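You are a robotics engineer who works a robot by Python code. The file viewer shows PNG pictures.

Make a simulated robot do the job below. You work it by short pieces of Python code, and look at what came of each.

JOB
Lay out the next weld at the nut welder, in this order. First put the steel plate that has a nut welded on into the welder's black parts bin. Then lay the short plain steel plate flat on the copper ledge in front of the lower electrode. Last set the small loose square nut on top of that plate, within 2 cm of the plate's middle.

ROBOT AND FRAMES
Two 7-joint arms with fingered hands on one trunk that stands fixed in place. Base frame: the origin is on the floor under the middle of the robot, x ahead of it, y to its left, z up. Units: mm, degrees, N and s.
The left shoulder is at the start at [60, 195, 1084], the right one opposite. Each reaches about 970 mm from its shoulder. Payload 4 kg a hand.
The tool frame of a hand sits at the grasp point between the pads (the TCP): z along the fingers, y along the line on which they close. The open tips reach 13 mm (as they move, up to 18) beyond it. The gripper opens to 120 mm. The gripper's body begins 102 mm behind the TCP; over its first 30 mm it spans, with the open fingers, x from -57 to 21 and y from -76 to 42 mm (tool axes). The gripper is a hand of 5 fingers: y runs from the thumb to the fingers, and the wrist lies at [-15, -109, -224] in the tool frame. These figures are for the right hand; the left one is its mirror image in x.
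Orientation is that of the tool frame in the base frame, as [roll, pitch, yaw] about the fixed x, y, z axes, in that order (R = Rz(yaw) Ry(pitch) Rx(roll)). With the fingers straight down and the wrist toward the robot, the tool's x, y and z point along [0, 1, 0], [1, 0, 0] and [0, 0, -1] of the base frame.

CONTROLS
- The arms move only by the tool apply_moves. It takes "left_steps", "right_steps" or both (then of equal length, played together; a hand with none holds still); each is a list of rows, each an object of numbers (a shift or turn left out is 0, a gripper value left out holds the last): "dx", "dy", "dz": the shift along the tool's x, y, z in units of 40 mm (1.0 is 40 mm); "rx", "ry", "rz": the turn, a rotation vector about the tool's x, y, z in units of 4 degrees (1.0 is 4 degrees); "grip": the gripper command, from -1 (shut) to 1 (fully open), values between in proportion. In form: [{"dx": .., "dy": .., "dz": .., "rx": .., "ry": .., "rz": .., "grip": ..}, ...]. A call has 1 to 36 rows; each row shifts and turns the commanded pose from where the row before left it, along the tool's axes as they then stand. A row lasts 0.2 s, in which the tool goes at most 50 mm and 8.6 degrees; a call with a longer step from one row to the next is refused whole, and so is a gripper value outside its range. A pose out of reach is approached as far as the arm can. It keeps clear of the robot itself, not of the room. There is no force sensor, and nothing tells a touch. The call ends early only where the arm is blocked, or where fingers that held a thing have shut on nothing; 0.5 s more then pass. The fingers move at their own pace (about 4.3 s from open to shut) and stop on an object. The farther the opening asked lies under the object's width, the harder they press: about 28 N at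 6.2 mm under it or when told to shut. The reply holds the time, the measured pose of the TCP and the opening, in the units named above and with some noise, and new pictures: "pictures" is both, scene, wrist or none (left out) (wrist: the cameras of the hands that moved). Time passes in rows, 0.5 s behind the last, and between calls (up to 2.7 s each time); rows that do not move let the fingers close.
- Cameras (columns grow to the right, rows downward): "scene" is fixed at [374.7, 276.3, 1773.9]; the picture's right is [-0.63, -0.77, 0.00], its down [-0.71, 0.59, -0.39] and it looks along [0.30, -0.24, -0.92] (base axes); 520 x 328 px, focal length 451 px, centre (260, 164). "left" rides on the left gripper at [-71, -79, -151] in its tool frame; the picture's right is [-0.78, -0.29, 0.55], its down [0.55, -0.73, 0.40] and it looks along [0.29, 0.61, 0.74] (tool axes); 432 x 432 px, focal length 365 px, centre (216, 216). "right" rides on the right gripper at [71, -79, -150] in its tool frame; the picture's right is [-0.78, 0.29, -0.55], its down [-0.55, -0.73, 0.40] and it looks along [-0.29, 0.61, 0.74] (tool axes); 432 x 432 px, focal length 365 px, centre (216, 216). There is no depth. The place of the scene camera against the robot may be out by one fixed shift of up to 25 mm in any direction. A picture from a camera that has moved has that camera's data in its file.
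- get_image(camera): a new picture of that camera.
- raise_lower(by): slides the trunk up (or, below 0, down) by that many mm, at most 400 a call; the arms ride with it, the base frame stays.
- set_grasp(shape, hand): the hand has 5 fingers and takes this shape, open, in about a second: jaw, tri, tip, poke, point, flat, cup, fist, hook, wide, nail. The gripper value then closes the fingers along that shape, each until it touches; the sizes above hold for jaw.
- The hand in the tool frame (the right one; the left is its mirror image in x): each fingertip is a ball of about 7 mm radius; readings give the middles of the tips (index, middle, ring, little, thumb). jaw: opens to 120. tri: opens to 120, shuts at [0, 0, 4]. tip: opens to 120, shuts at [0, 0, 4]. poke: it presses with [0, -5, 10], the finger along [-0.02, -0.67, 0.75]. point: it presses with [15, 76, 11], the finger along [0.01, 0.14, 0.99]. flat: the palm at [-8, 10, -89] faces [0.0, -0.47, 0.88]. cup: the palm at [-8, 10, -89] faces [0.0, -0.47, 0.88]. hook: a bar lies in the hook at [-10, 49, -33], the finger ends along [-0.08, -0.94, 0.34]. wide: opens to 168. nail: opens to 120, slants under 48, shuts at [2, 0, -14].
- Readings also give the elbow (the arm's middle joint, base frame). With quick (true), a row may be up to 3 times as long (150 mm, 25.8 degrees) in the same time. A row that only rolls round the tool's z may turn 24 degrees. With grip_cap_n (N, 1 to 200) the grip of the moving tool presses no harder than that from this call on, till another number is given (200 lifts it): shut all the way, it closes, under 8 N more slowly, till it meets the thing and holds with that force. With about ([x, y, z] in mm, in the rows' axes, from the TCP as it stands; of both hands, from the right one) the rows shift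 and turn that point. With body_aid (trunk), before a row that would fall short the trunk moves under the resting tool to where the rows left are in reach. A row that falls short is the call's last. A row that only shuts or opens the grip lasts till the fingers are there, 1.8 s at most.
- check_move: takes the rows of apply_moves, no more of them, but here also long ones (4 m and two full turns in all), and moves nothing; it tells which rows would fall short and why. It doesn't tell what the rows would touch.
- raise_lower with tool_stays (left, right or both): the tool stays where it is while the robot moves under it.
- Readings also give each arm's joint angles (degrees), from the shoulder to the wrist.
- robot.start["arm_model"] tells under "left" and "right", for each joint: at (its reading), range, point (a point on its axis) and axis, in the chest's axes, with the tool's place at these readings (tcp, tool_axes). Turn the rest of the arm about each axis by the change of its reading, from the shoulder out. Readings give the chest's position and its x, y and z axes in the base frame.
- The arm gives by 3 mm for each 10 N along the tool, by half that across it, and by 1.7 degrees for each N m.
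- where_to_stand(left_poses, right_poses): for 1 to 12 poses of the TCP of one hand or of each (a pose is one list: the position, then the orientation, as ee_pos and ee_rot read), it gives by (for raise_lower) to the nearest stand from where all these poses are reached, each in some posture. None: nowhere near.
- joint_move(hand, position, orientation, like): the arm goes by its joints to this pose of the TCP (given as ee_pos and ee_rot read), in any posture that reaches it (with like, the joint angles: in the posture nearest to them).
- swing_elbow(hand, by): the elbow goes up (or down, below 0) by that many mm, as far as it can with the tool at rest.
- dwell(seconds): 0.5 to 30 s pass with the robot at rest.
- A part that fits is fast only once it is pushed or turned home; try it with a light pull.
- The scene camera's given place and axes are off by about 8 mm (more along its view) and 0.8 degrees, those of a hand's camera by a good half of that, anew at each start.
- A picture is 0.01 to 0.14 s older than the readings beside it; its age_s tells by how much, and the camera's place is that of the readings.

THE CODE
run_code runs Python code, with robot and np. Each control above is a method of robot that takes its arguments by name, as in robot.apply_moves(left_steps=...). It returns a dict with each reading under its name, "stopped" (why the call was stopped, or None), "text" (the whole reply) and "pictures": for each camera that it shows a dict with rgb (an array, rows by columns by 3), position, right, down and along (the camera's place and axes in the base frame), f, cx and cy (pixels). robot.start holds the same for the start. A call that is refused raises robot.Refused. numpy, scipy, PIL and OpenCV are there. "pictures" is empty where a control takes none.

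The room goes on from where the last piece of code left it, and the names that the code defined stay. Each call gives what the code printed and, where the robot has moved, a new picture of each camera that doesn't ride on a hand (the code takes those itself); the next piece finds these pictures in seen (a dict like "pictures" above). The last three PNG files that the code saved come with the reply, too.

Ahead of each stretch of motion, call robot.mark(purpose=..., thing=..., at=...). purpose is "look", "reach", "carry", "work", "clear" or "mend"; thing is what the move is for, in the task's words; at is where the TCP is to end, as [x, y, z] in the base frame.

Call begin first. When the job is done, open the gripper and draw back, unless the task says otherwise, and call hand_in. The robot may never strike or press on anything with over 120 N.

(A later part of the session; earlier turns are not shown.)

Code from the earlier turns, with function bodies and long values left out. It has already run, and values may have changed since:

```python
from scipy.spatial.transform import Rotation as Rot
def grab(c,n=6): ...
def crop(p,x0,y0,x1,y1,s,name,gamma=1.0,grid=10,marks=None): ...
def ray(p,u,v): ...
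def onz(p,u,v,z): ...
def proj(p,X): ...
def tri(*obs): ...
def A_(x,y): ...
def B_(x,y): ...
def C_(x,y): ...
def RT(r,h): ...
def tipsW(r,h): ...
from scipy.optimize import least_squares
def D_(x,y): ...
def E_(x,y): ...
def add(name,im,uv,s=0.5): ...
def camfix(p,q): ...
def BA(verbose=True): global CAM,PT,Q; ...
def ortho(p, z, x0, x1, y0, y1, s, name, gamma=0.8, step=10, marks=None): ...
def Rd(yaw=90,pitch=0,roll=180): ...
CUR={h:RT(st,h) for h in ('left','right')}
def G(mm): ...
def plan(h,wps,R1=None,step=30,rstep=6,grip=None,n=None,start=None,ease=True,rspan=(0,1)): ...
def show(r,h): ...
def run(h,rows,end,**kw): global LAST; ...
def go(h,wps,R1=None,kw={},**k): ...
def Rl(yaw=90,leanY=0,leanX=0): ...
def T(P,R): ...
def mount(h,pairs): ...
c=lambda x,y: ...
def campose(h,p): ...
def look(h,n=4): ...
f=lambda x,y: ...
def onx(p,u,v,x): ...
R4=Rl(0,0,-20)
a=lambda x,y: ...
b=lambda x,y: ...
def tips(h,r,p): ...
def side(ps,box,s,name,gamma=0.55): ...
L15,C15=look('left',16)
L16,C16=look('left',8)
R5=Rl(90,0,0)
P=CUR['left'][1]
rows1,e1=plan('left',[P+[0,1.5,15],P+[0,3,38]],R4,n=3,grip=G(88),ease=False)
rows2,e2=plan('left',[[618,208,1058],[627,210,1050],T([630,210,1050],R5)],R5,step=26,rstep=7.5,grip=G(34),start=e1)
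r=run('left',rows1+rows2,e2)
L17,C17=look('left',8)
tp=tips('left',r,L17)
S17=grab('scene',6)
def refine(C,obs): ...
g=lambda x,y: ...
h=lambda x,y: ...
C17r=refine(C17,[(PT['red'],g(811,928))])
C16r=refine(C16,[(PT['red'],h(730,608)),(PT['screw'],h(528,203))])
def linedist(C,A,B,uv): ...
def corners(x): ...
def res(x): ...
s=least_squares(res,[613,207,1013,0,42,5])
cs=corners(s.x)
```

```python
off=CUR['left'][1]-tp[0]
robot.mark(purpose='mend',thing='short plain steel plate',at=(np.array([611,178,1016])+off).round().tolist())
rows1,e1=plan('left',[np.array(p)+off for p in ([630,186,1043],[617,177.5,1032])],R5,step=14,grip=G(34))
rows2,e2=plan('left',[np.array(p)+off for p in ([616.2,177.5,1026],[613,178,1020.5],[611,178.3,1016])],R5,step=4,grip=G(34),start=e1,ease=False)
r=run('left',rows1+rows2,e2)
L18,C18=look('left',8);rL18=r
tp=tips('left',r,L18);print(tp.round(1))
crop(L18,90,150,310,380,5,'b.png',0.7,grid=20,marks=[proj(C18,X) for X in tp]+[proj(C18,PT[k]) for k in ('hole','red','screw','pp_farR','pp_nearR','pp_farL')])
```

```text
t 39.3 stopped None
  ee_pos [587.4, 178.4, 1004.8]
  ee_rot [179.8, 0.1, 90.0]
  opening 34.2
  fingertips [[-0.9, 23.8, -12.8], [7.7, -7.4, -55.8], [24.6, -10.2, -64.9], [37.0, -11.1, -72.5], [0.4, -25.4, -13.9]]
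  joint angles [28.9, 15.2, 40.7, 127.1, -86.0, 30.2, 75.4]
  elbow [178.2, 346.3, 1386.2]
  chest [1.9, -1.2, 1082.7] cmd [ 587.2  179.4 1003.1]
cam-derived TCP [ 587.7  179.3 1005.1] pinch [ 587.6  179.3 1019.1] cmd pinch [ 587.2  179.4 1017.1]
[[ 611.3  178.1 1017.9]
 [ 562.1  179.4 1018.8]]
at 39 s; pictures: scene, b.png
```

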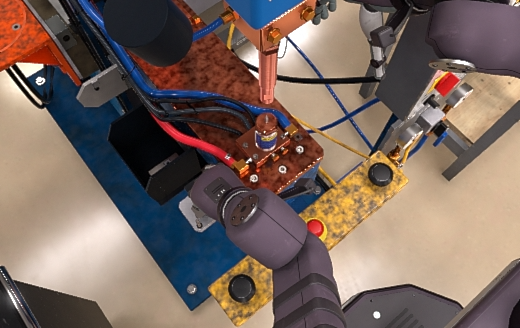

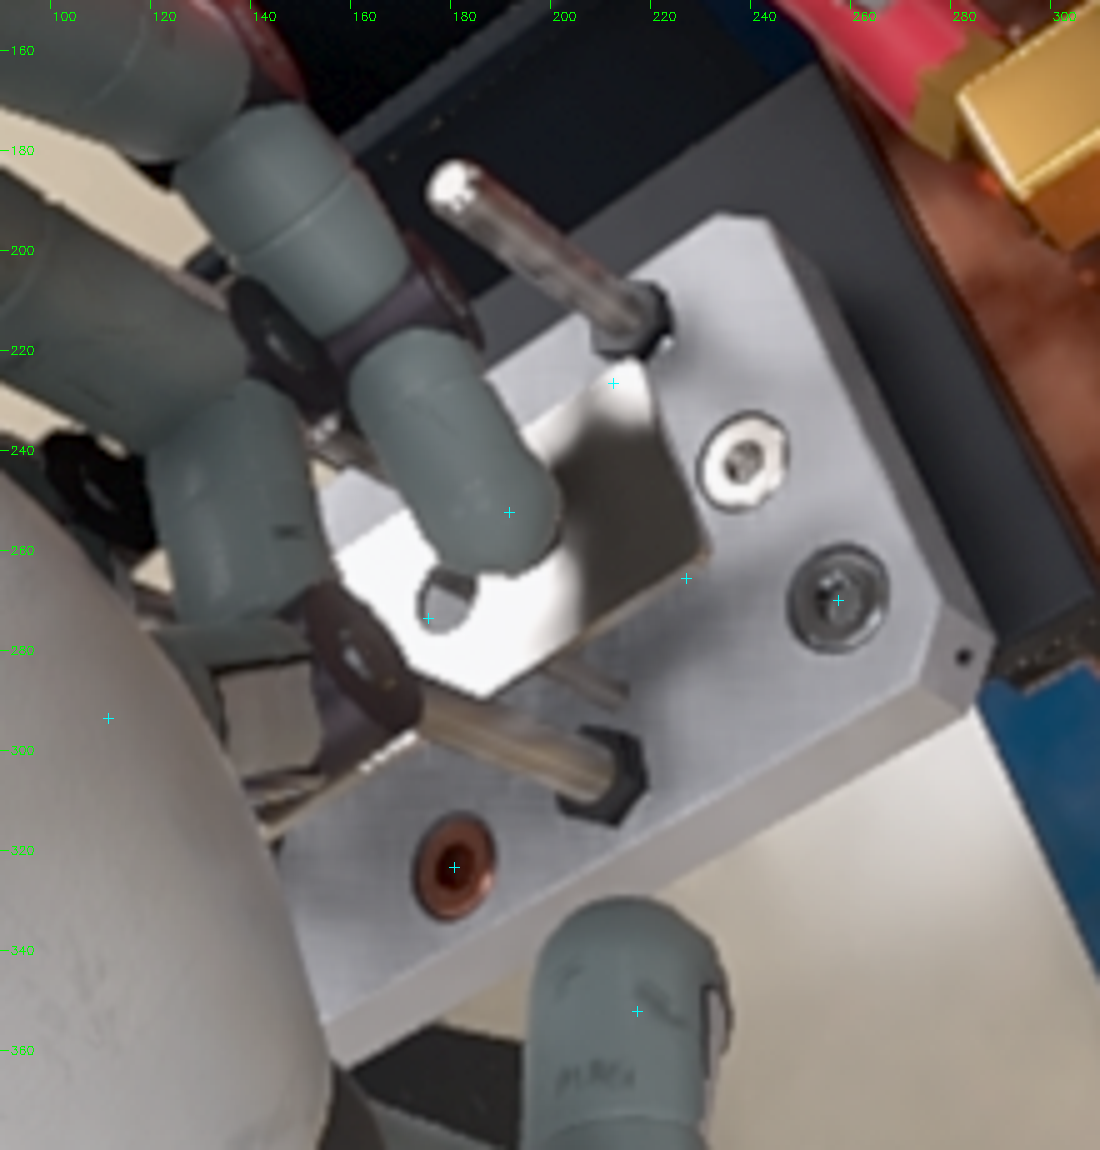

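```python
ortho(C18,1006.9,580,660,150,230,10,'a.png',0.7)
robot.mark(purpose='reach',thing='short plain steel plate',at=T([615.5,208.5,1010],R5).round().tolist())
off=CUR['left'][1]-tp.mean(0)
r=go('left',[np.array(p)+off for p in ([588,180,1035],[601,194,1041],[614,208,1035],[614.7,208.3,1022],[614.7,208.3,1009.7])],R5,step=11,grip=G(34))
L19,C19=look('left',8);rL19=r
tp=tips('left',r,L19);print(tp.round(1))
crop(L19,110,190,330,400,5,'b.png',0.7,grid=20,marks=[proj(C19,X) for X in tp]+[proj(C19,PT[k]) for k in ('hole','red','screw','pp_farR','pp_nearR','pp_farL')])
```

```text
t 41.8 stopped None
  ee_pos [614.6, 206.9, 995.1]
  ee_rot [179.8, 0.1, 90.0]
  opening 34.2
  fingertips [[-0.9, 23.8, -12.8], [7.7, -7.4, -55.8], [24.6, -10.2, -64.9], [37.0, -11.1, -72.5], [0.4, -25.4, -13.9]]
  joint angles [31.6, 19.1, 40.1, 122.5, -86.6, 29.5, 71.1]
  elbow [192.6, 358.1, 1367.3]
  chest [2.3, 0.9, 1084.1] cmd [615.6 208.8 996.4]
cam-derived TCP [613.6 207.4 993.3] pinch [ 613.5  207.4 1007.3] cmd pinch [ 615.6  208.8 1010.4]
[[ 637.7  206.4 1006.7]
 [ 588.5  207.6 1007.7]]
at 42 s; pictures: scene, a.png, b.png
```

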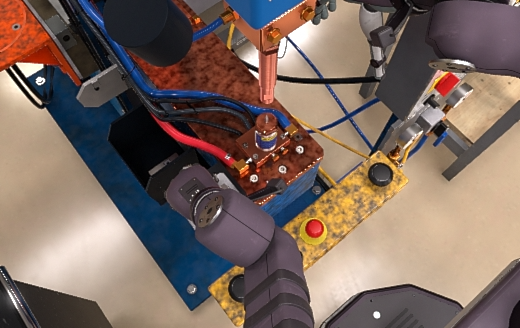

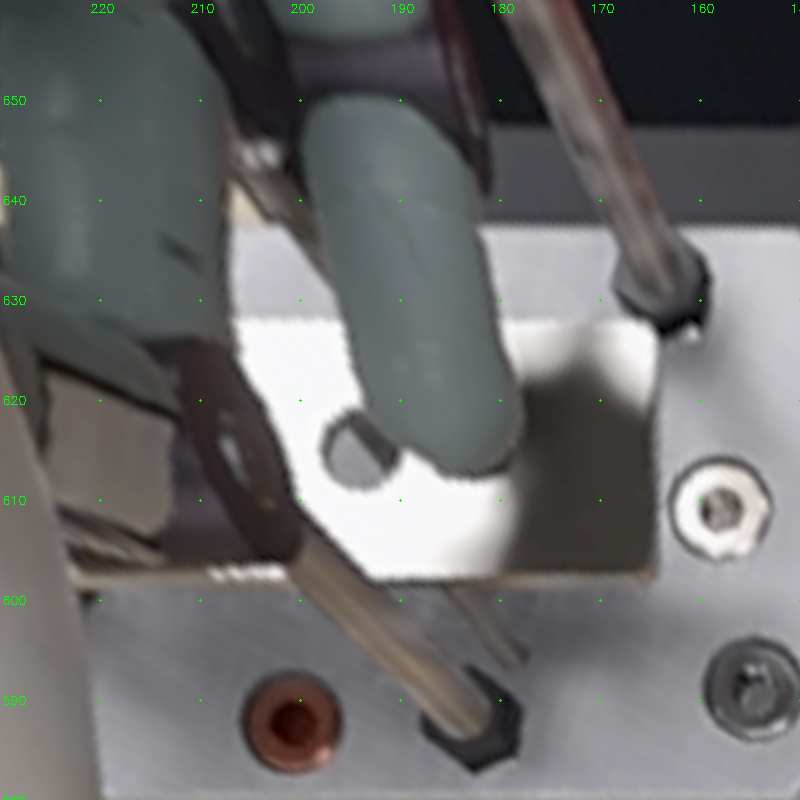

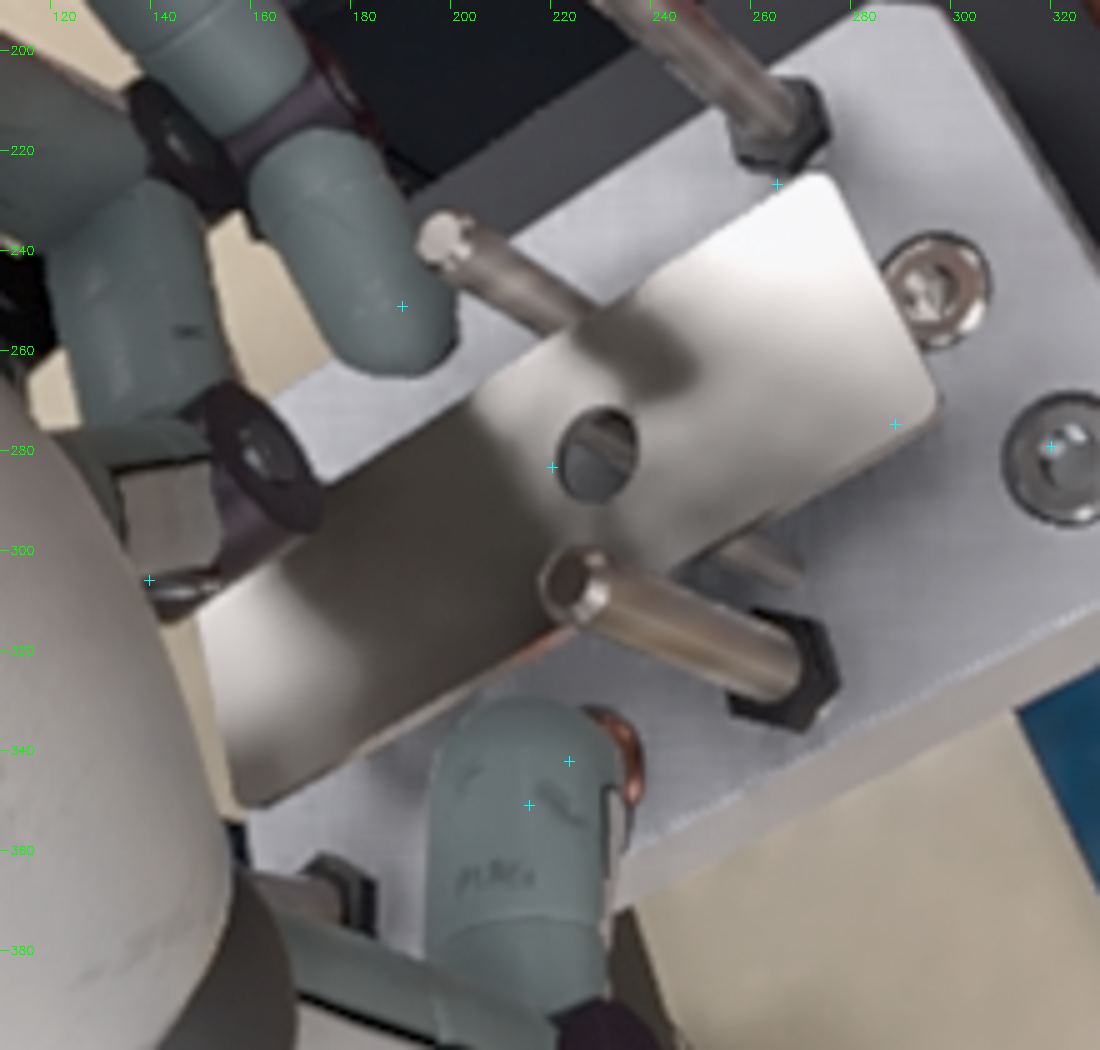

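```python
def vis(C,obs,sig=1.5):
    def res(q):
        c=dict(C);c['position']=C['position']+q[:3];c=camfix(c,np.r_[0,0,0,q[3:]])
        return np.r_[np.concatenate([(proj(c,X)-uv)/0.7 for X,uv in obs]),q/[sig,sig,sig,.12,.12,.12]]
    s=least_squares(res,np.zeros(6));c=dict(C);c['position']=C['position']+s.x[:3];c=camfix(c,np.r_[0,0,0,s.x[3:]])
    print('shift',s.x.round(2),'res',(s.fun[:-6]*.7).round(1));return c,s.x[:3]
g=lambda x,y:(110+x/5,190+y/5)
C19r,sh=vis(C19,[(PT['screw'],g(1072,457)),(PT['pin5top'],g(441,238)),(PT['pin2top'],g(568,582))])
R,t=campose('left',L19);print((t+sh+np.array(rL19['left_fingertips'])[[0,4]]@R.T).round(1))
print(robot.check_move(left_steps=[{'dz':0}])['text'])
ortho(C19r,1006.9,580,660,150,250,10,'a.png',0.7)
```

```text
shift [ 1.11  0.82  0.95  0.02 -0.05 -0.02] res [-0.3 -0.1 -0.7 -0.1  0.7  0.1]
[[ 638.5  207.4 1007.1]
 [ 589.2  208.6 1008.1]]
every row is in reach
left fingertips at the last pose, as now bent (base frame): [[639.0, 209.0, 1007.0], [608.0, 217.0, 1050.0], [605.0, 233.0, 1059.0], [604.0, 246.0, 1067.0], [590.0, 209.0, 1008.0]]
at 42 s; pictures: scene, a.png
```

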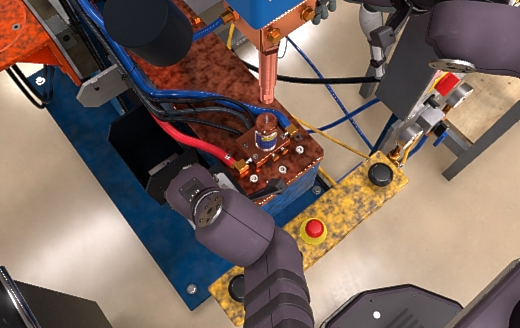

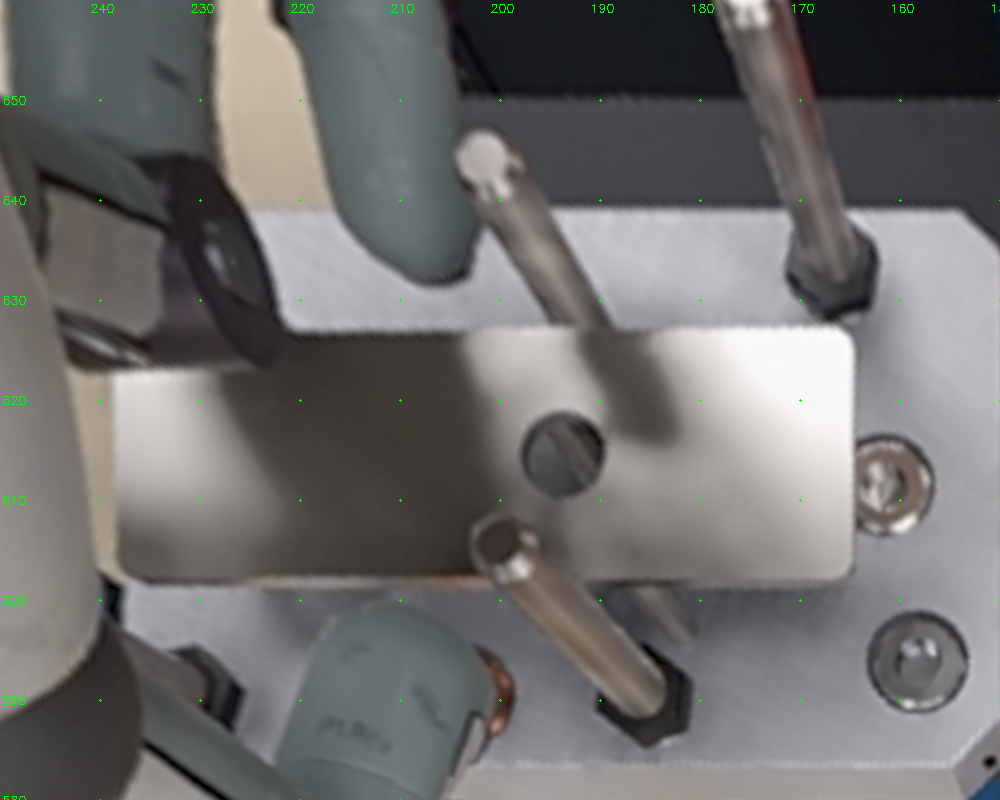

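```python
P=CUR['left'][1]
rows,end=plan('left',[P+[0.7,0,2]],R5,n=1,grip=G(34))
r=run('left',rows+[{'grip':-1},{'grip':-1}],end,grip_cap_n=5)
L20,C20=look('left',8);rL20=r
tp=tips('left',r,L20);print(tp.round(1))
print(robot.check_move(left_steps=[{'dz':0}])['text'])
crop(L20,110,190,330,400,5,'b.png',0.7,grid=20,marks=[proj(C20,X) for X in tp])
side([L19,L20],(160,220,250,370),8,'a.png')
```

```text
t 43.8 stopped None
  ee_pos [615.3, 208.3, 997.9]
  ee_rot [179.8, 0.1, 90.0]
  opening 18.3
  fingertips [[-1.4, 15.4, -11.8], [8.0, -6.8, -67.0], [23.0, -7.8, -75.9], [37.5, -8.0, -82.5], [-1.1, -18.9, -13.4]]
  joint angles [31.5, 19.0, 40.3, 122.0, -85.6, 29.7, 70.2]
  elbow [192.6, 358.1, 1367.3]
  chest [2.2, 0.9, 1084.1] cmd [614.3 207.4 995.3]
cam-derived TCP [615.3 207.4 997.5] pinch [ 615.2  207.5 1011.5] cmd pinch [ 614.3  207.4 1009.3]
[[ 630.6  206.3 1009.5]
 [ 596.3  206.7 1011. ]]
every row is in reach
left fingertips at the last pose, as now bent (base frame): [[632.0, 208.0, 1008.0], [609.0, 217.0, 1063.0], [608.0, 233.0, 1071.0], [608.0, 247.0, 1078.0], [597.0, 208.0, 1010.0]]
at 44 s; pictures: scene, b.png, a.png
```

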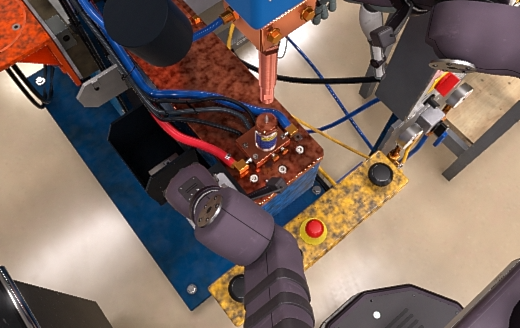

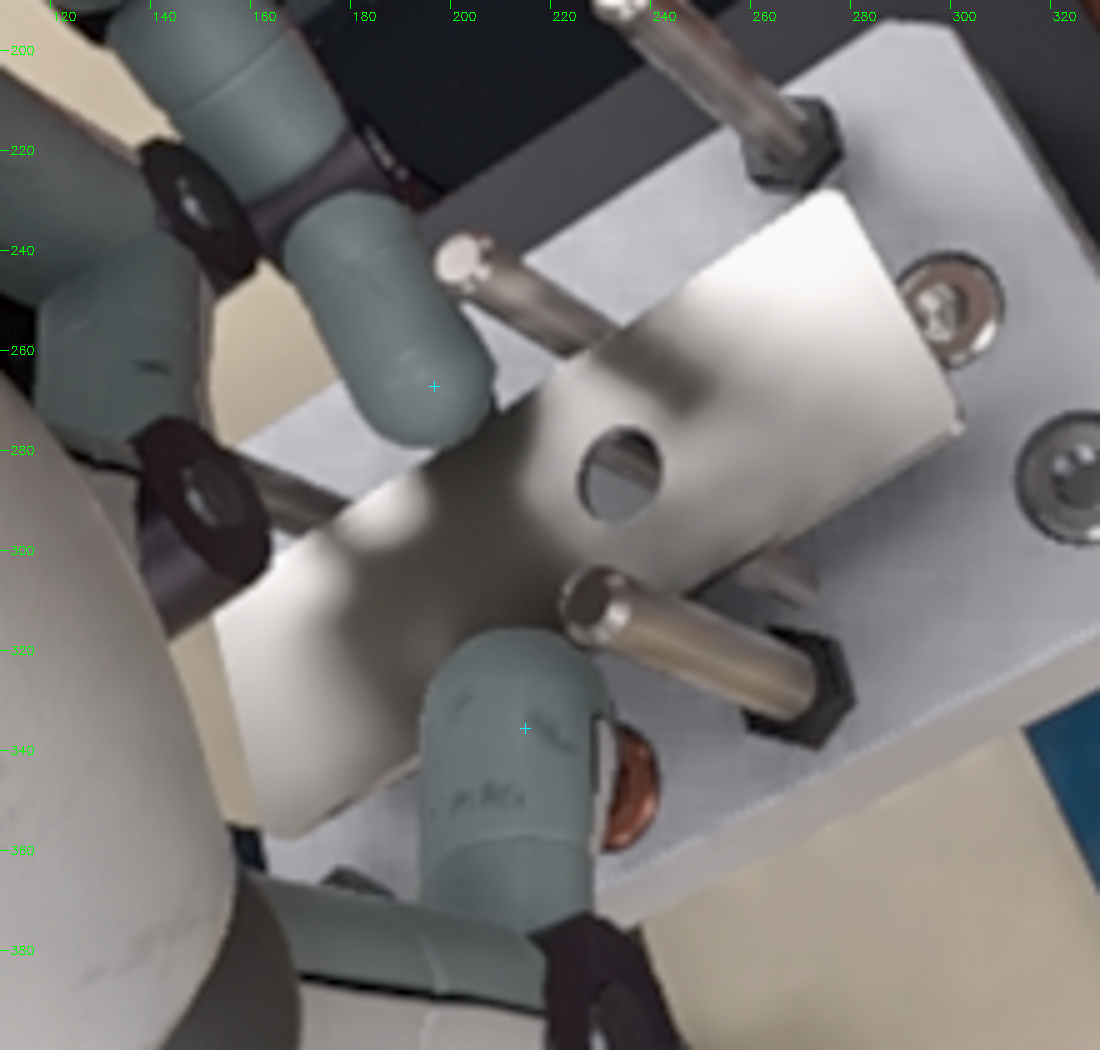

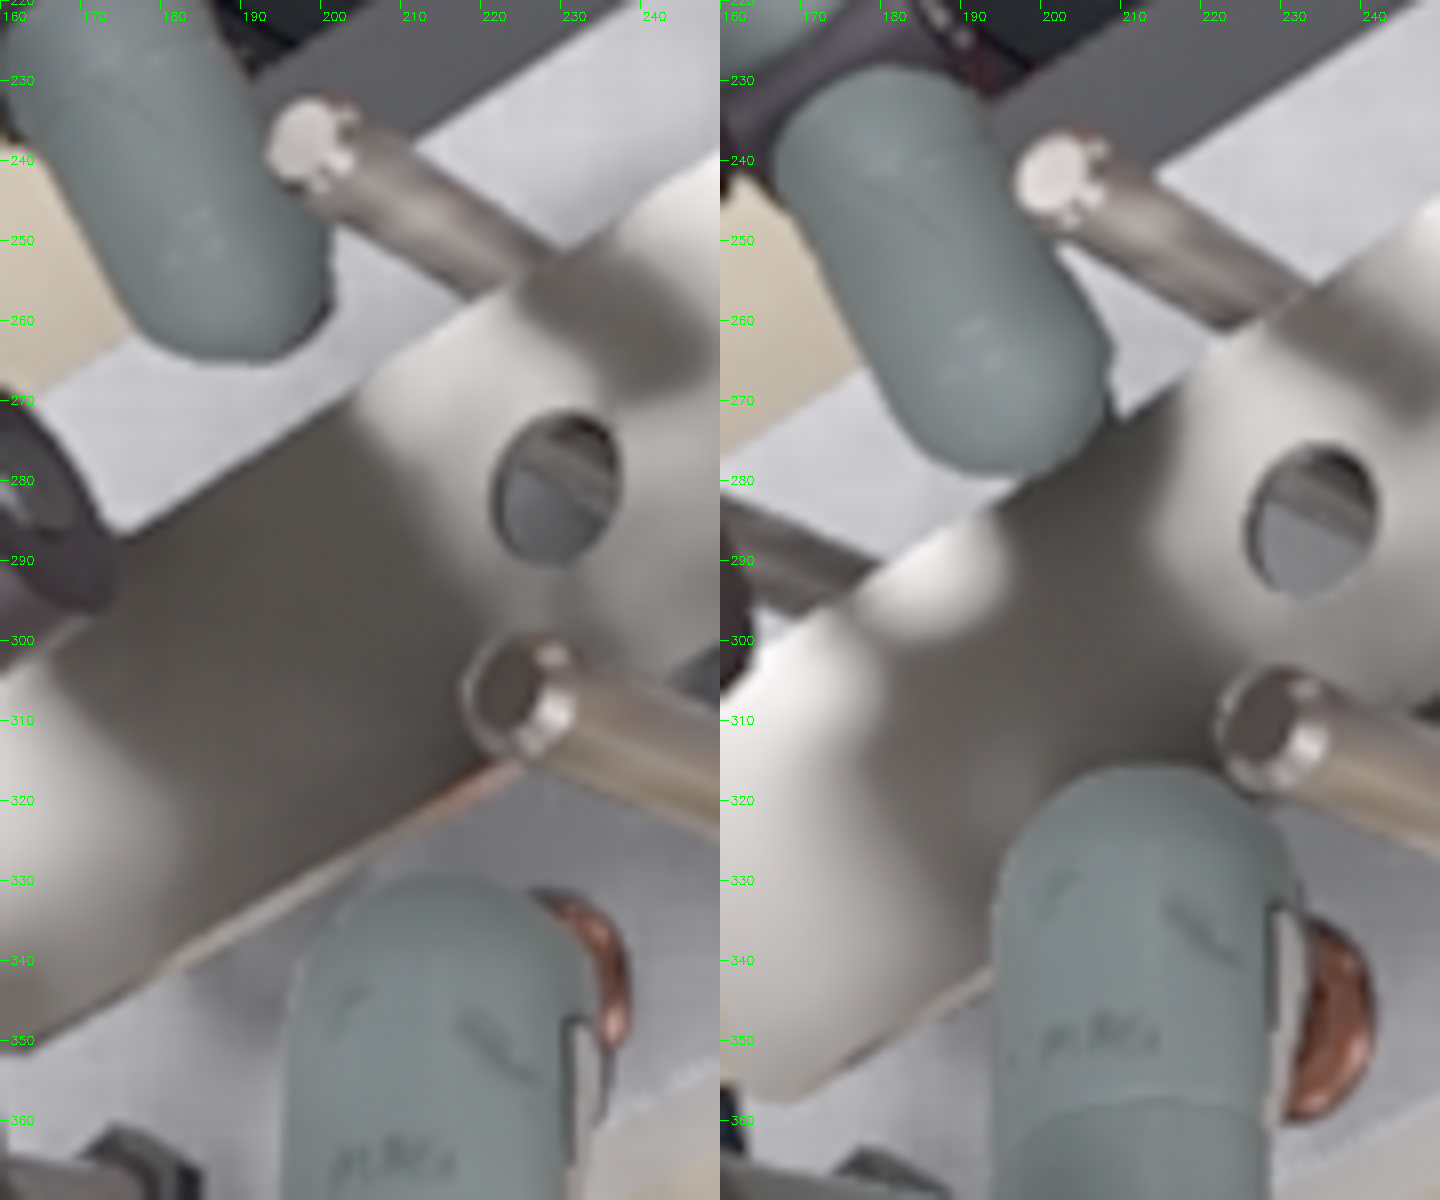

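```python
robot.mark(purpose='carry',thing='short plain steel plate',at=[578,84,958])
P=CUR['left'][1]
r=go('left',[P+[-0.5,0,10]],R5,step=4,grip=-1)
L21,C21=look('left',8);rL21=r
side([L20,L21],(140,210,320,380),4,'a.png',0.7)
```

```text
t 45.0 stopped None
  ee_pos [613.8, 208.4, 1006.8]
  ee_rot [179.8, 0.1, 90.0]
  opening 18.2
  fingertips [[-1.4, 15.4, -11.8], [8.8, -6.1, -69.0], [23.9, -8.5, -76.0], [38.2, -7.9, -82.5], [-1.1, -18.9, -13.4]]
  joint angles [31.5, 18.3, 41.0, 121.4, -82.8, 30.2, 67.9]
  elbow [190.7, 352.7, 1372.7]
  chest [2.3, 0.9, 1084.0] cmd [ 614.8  207.4 1007.5]
cam-derived TCP [ 615.1  208.7 1006.1] pinch [ 615.   208.8 1020.1] cmd pinch [ 614.8  207.4 1021.5]
at 45 s; pictures: scene, a.png
```

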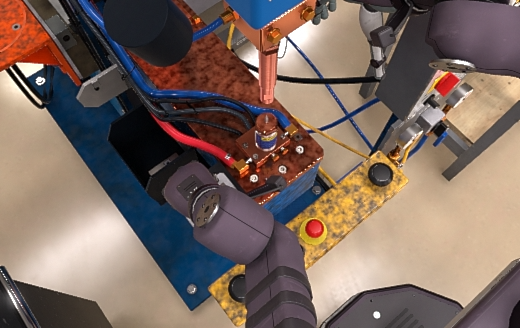

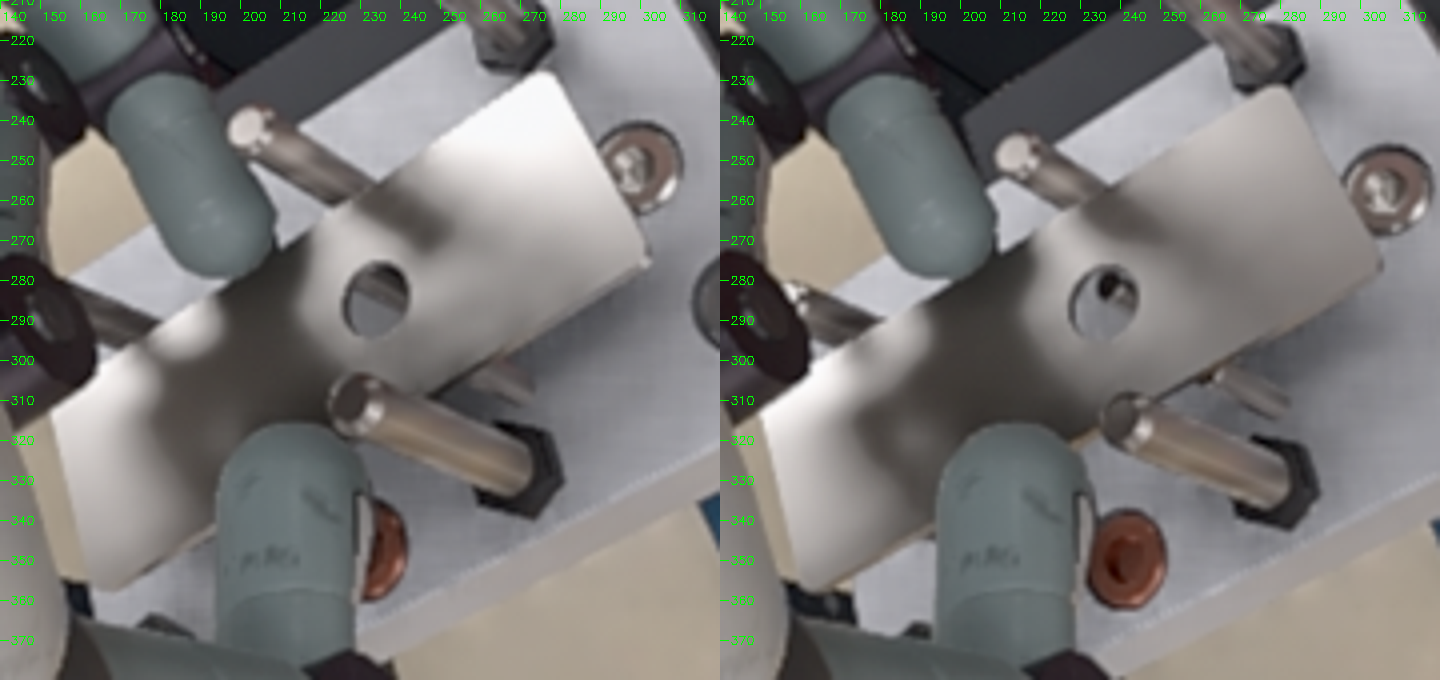

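```python
R6=Rl(90,5,-10)
MID=np.array([-1.2,-1.7,-12.6])
def TM(P,R,m=None): return np.array(P,float)-R@(MID if m is None else m)
P=CUR['left'][1]
robot.mark(purpose='carry',thing='short plain steel plate',at=TM([580,78,976],R6).round().tolist())
rows1,e1=plan('left',[P+[-0.3,0,21]],R5,step=7,grip=-1,ease=False)
rows2,e2=plan('left',[TM(p,R6) for p in ([609,190,1051],[598,145,1044],[584,98,1018],[580,78,993])],R6,step=17,grip=-1,start=e1,rspan=(0.1,0.9))
print(robot.check_move(left_steps=rows1+rows2)['text'])
r=run('left',rows1+rows2,e2)
L22,C22=look('left',8);rL22=r
tp=tips('left',r,L22);print(tp.round(1))
side([L21,L22],(140,210,320,380),4,'a.png',0.7)
crop(L22,110,90,400,400,4,'b.png',0.7,grid=20,marks=[proj(C22,PT[k]) for k in ('nut','boltR','boltL','blockcornerR','brassR_near','brassR_far','brassR_nearL')])
```

```text
every row is in reach
left fingertips at the last pose, as now bent (base frame): [[598.0, 78.0, 995.0], [567.0, 92.0, 1045.0], [563.0, 108.0, 1052.0], [562.0, 123.0, 1057.0], [563.0, 78.0, 991.0]]
t 49.6 stopped None
  ee_pos [583.6, 77.7, 978.7]
  ee_rot [169.9, 5.1, 89.7]
  opening 17.9
  fingertips [[-1.4, 15.4, -11.8], [8.8, -6.1, -69.0], [24.5, -6.5, -77.2], [38.2, -7.9, -82.5], [-0.1, -18.9, -13.6]]
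  joint angles [26.9, 24.1, 43.0, 134.0, -124.1, 37.9, 115.5]
  elbow [221.1, 350.7, 1356.2]
  chest [2.2, 0.7, 1084.1] cmd [583.9  78.1 980.8]
cam-derived TCP [583.2  78.2 979. ] pinch [580.8  79.5 992.7] cmd pinch [581.4  79.3 994.6]
[[596.4  77.9 993.3]
 [562.4  78.9 988.9]]
at 50 s; pictures: scene, a.png, b.png
```

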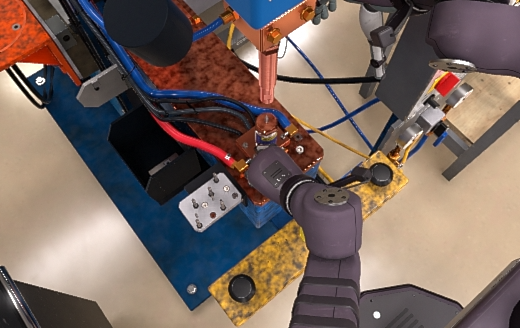

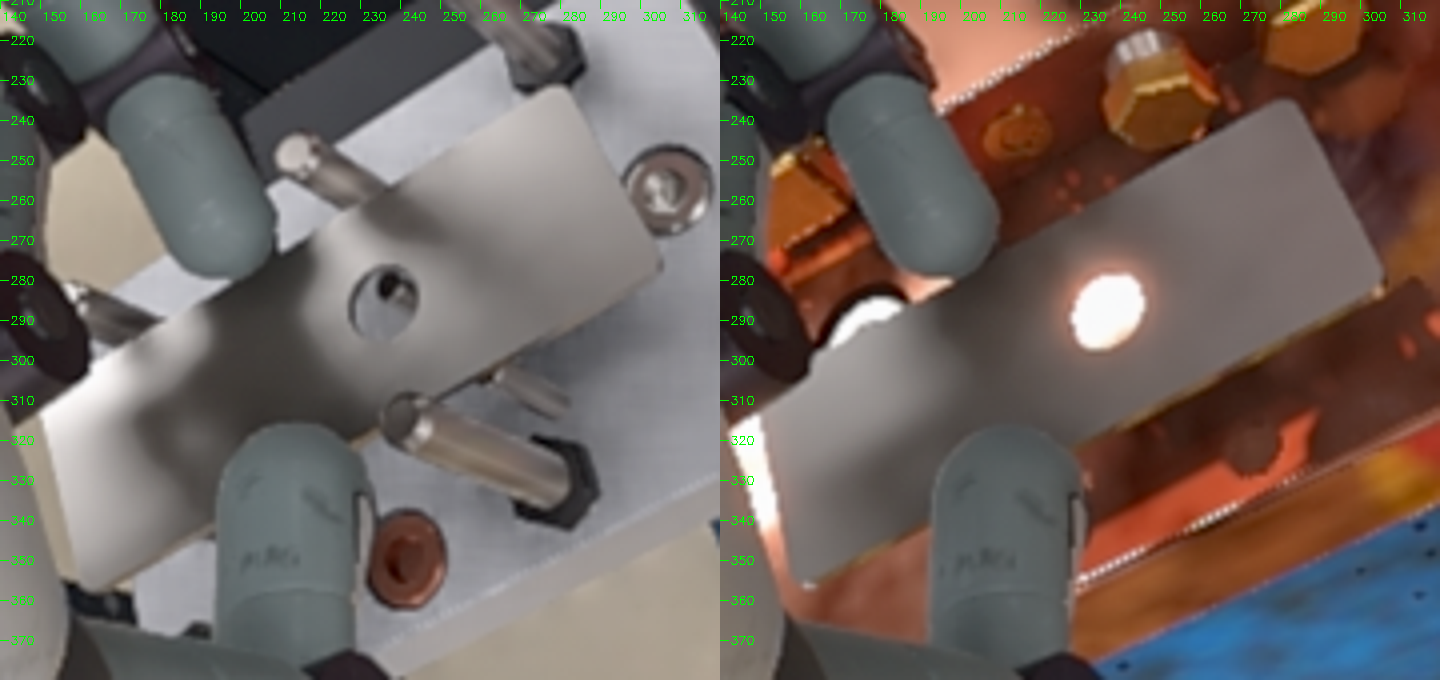

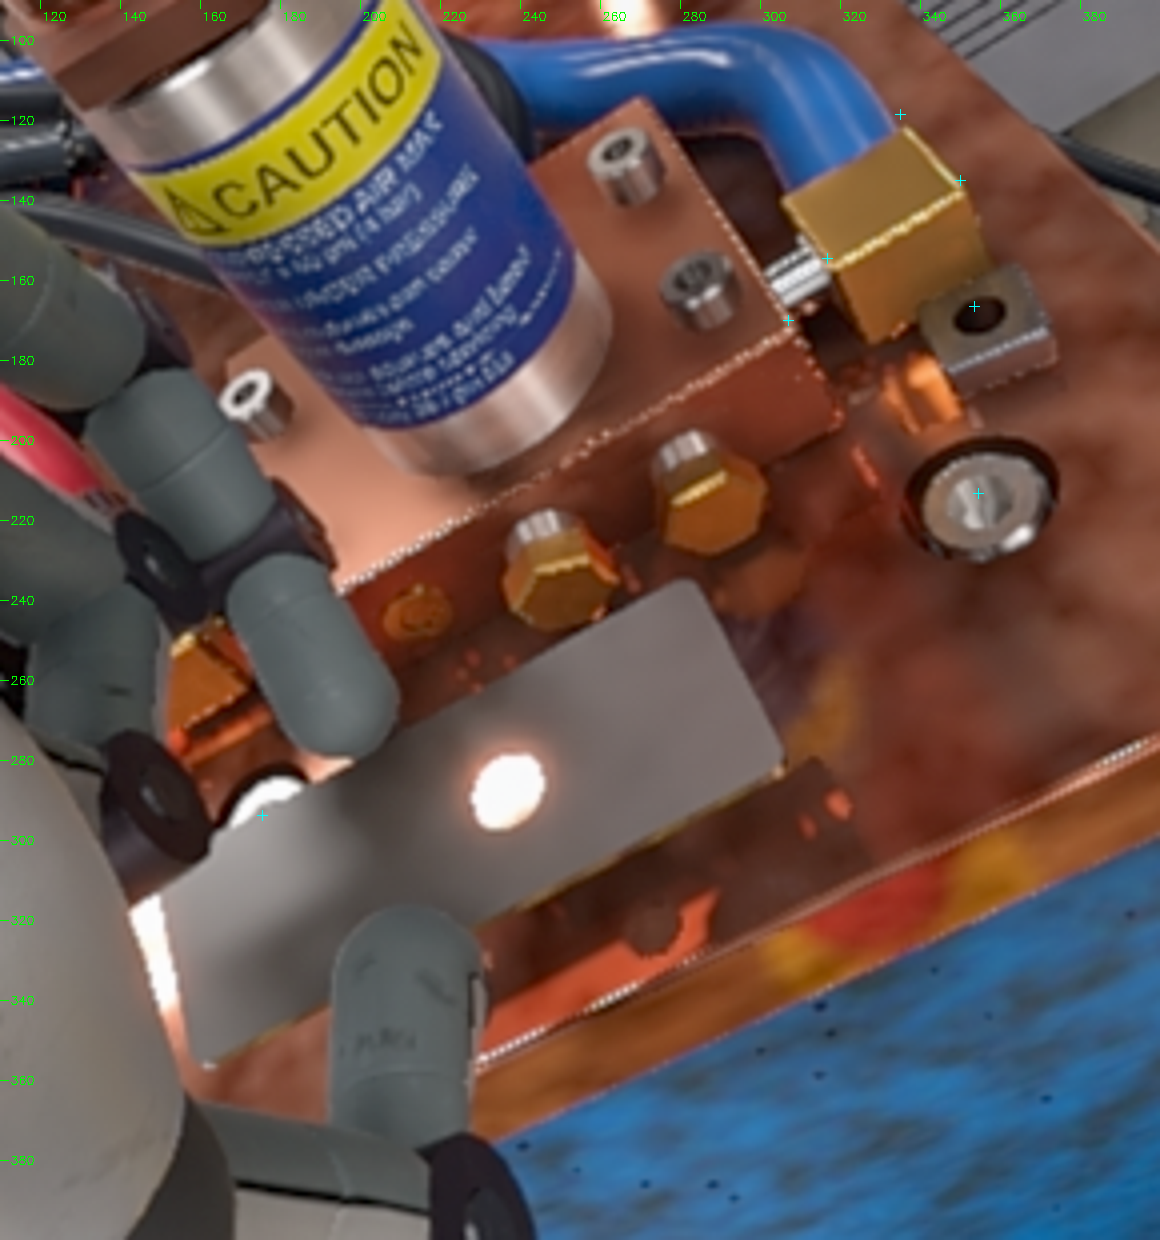

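```python
g=lambda x,y:(110+x/4,90+y/4)
C22r,sh=vis(C22,[(PT['nut'],g(978,316)),(PT['boltR'],g(984,505)),(PT['brassR_near'],g(966,192)),(PT['blockcornerR'],g(793,330)),(PT['blockfarR'],g(641,94))])
R,t=campose('left',L22);tv=t+sh+np.array(rL22['left_fingertips'])[[0,4]]@R.T;print(tv.round(1))
d=np.array([581-tv[:,0].mean(),0,974.3-tv[1,2]]);print(d)
P=CUR['left'][1]
r=go('left',[P+d],R6,step=5,grip=-1)
L23,C23=look('left',8);rL23=r
tp=tips('left',r,L23);print(tp.round(1))
crop(L23,110,90,400,400,4,'b.png',0.7,grid=20,marks=[proj(C23,PT[k]) for k in ('nut','boltR','boltL','blockcornerR','brassR_near','brassR_far','brassR_nearL')])
ortho(C23,971,550,640,20,140,9,'a.png',0.7)
```

```text
shift [ 1.53 -0.18  0.38  0.02  0.02  0.  ] res [ 0.2  0.  -0.2 -0.1 -0.3 -0.4 -0.2  0.2  0.7  0.2]
[[597.8  77.9 993.7]
 [563.8  78.9 989.4]]
[  0.20109095   0.         -15.07875404]
t 51.0 stopped None
  ee_pos [585.4, 76.5, 965.7]
  ee_rot [169.9, 5.1, 89.7]
  opening 17.9
  fingertips [[-1.4, 15.4, -11.8], [8.8, -6.1, -69.0], [24.5, -6.5, -77.2], [38.2, -7.9, -82.5], [-0.1, -18.9, -13.6]]
  joint angles [27.4, 26.7, 42.4, 134.2, -127.8, 39.4, 117.5]
  elbow [234.4, 354.4, 1344.3]
  chest [2.3, 0.7, 1084.1] cmd [583.4  78.2 963.9]
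cam-derived TCP [583.6  77.  964.9] pinch [581.2  78.2 978.6] cmd pinch [581.   79.4 977.6]
[[597.3  76.6 979.6]
 [563.2  77.7 975.2]]
at 51 s; pictures: scene, b.png, a.png
```

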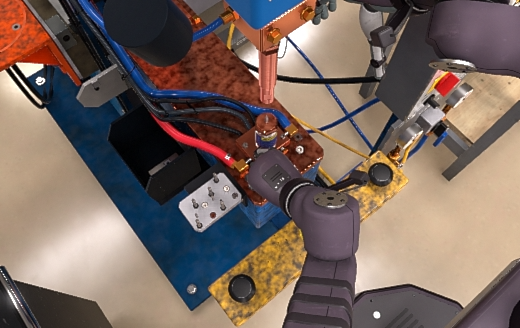

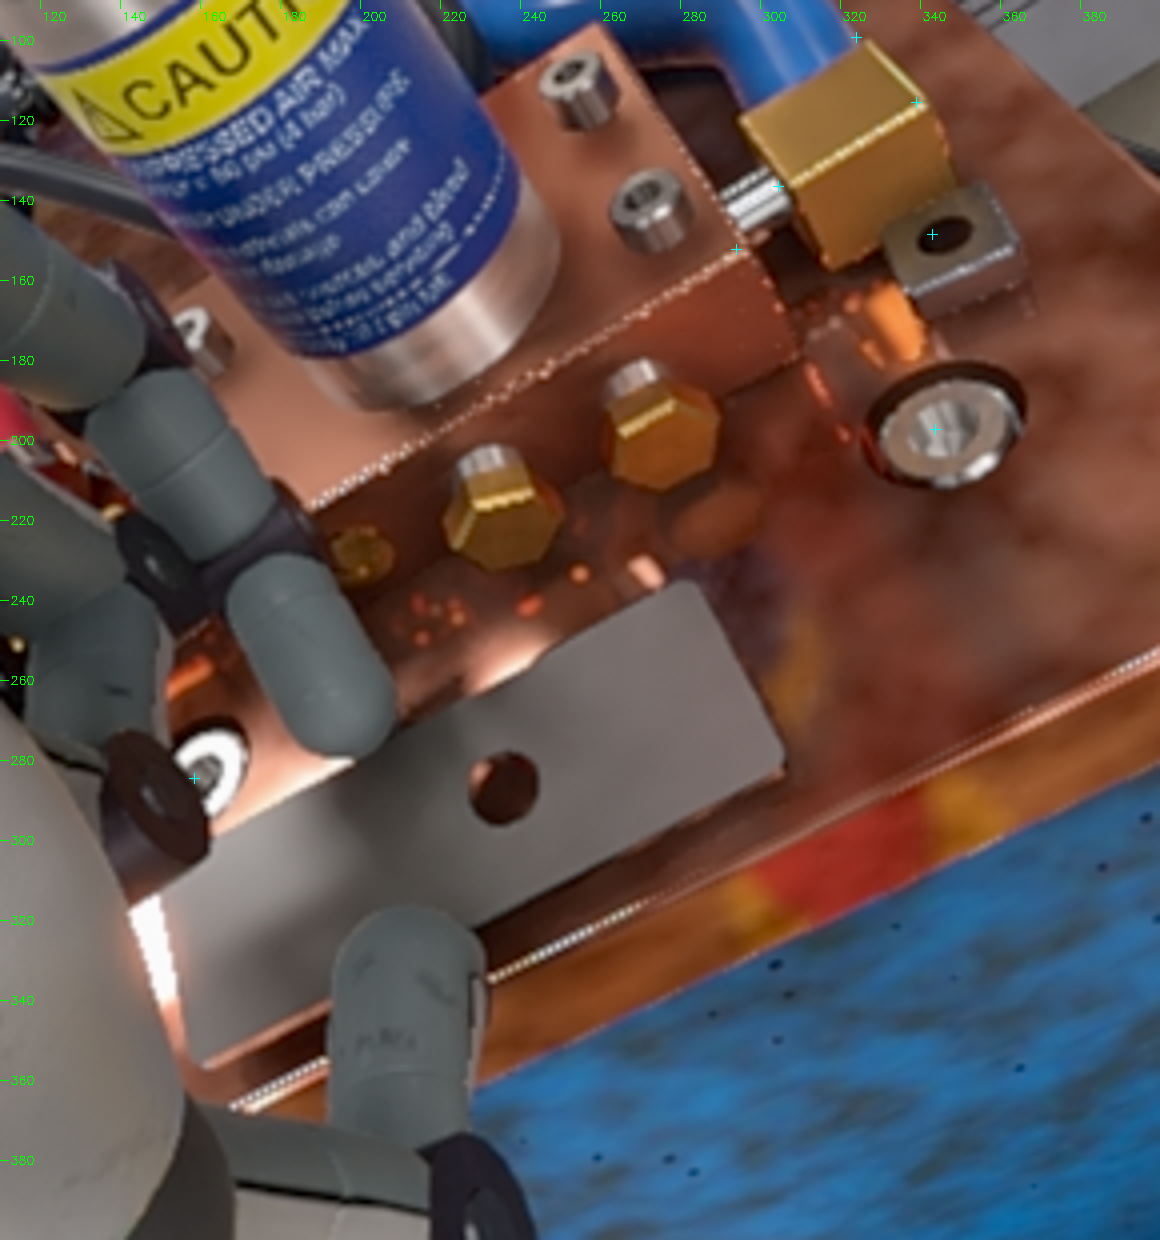

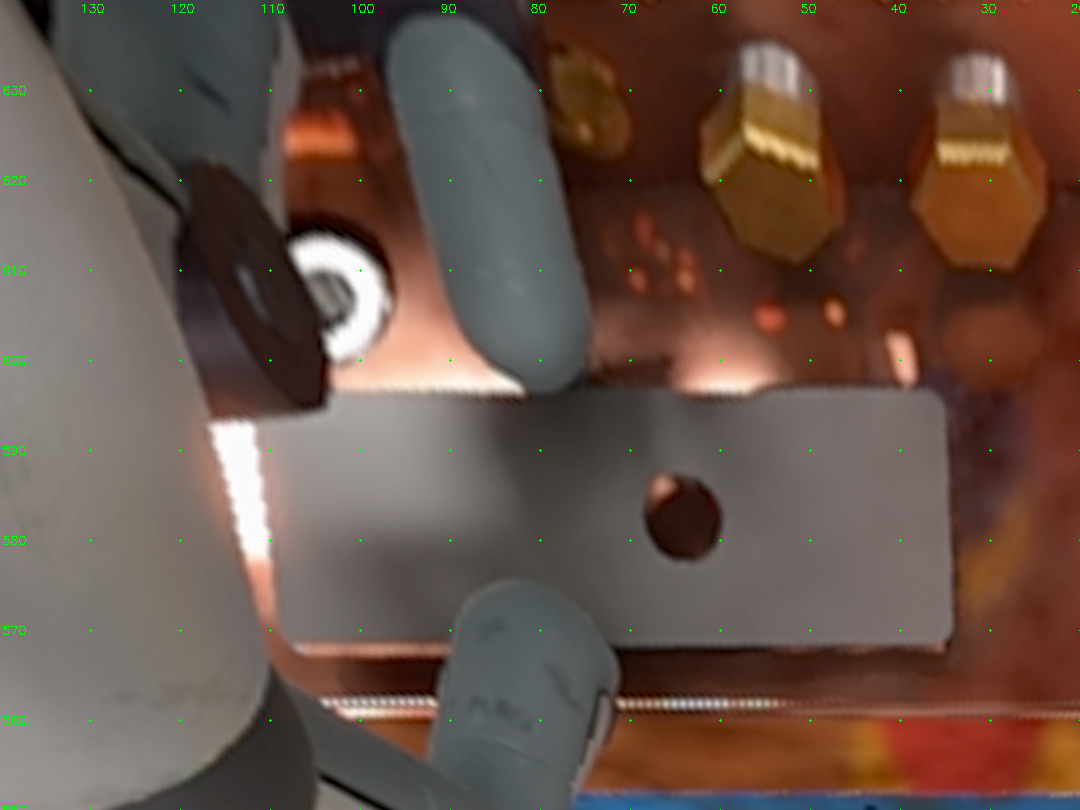

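```python
print('panel corner',tri((CAM['S0'],1127/3,285/3),(CAM['L10'],635/3,122/3)))
print('button',tri((CAM['S0'],1142/3,520/3),(CAM['L10'],1000/3,25/3)))
P=CUR['left'][1]
rows,end=plan('left',[P+[0,0,-1.5]],R6,n=1,grip=-1)
r=run('left',rows+[{'grip':G(27)}],end)
L24,C24=look('left',8)
ortho(C24,969,550,640,20,140,9,'a.png',0.7)
R7=Rl(90,0,-15)
IDX=np.array([0,43.5,3.5])
robot.mark(purpose='clear',thing='short plain steel plate',at=(P+[-6,0,28]).round().tolist())
r=go('left',[P+[-1,0,12],P+[-6,0,28]],R6,step=12,grip=G(27))
L25,C25=look('left',8);rL25=r
ortho(C25,969,550,660,-40,140,7,'b.png',0.7)
rows,end=plan('left',[[570,45,1008],TM([615,-7,1012],R7,IDX),TM([619,-8.4,996],R7,IDX)],R7,step=14,grip=G(72))
rows2,e2=plan('left',[TM([621,-8.4,980],R7,IDX),TM([583,-8.4,980],R7,IDX)],R7,n=4,start=end)
print(len(rows),end[1],robot.check_move(left_steps=rows+rows2)['text'])
```

```text
panel corner (array([ 614.76044782, -232.57980684,  903.05918082]), [0.3008161738954469, 0.300816173895362])
button (array([ 487.35464968, -145.18708457,  829.95685024]), [2.058469309739767, 2.0584693097398343])
t 52.6 stopped None
  ee_pos [583.1, 77.8, 964.0]
  ee_rot [169.6, 5.1, 89.6]
  opening 26.0
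  fingertips [[-1.1, 19.9, -13.5], [8.8, -6.1, -69.0], [24.5, -6.5, -77.2], [38.2, -7.9, -82.5], [-0.2, -22.5, -14.6]]
  joint angles [27.7, 26.8, 42.4, 134.5, -128.7, 39.6, 118.0]
  elbow [233.3, 357.3, 1344.6]
  chest [-0.4, -0.5, 1083.3] cmd [583.6  77.  963.4]
cam-derived TCP [582.2  78.2 964.3] pinch [579.7  79.4 978. ] cmd pinch [581.2  78.2 977.1]
t 53.9 stopped None
  ee_pos [578.8, 75.9, 991.5]
  ee_rot [169.9, 5.1, 89.7]
  opening 27.9
  fingertips [[-0.4, 20.0, -13.2], [8.6, -7.0, -56.7], [24.6, -9.9, -66.3], [36.8, -11.0, -74.1], [0.2, -22.1, -14.1]]
  joint angles [26.6, 22.0, 43.7, 134.5, -121.4, 37.0, 114.4]
  elbow [212.7, 348.2, 1364.7]
  chest [1.5, 0.3, 1084.9] cmd [577.6  77.  992.9]
cam-derived TCP [579.3  77.2 991.2] pinch [ 576.8   78.5 1004.9] cmd pinch [ 575.2   78.2 1006.6]
10 [576.0763599   -8.4        988.12211193] every row is in reach
left fingertips at the last pose, as now bent (base frame): [[558.0, -10.0, 991.0], [519.0, -1.0, 1027.0], [514.0, 15.0, 1034.0], [511.0, 28.0, 1042.0], [516.0, -9.0, 981.0]]
at 54 s; pictures: scene, a.png, b.png
```

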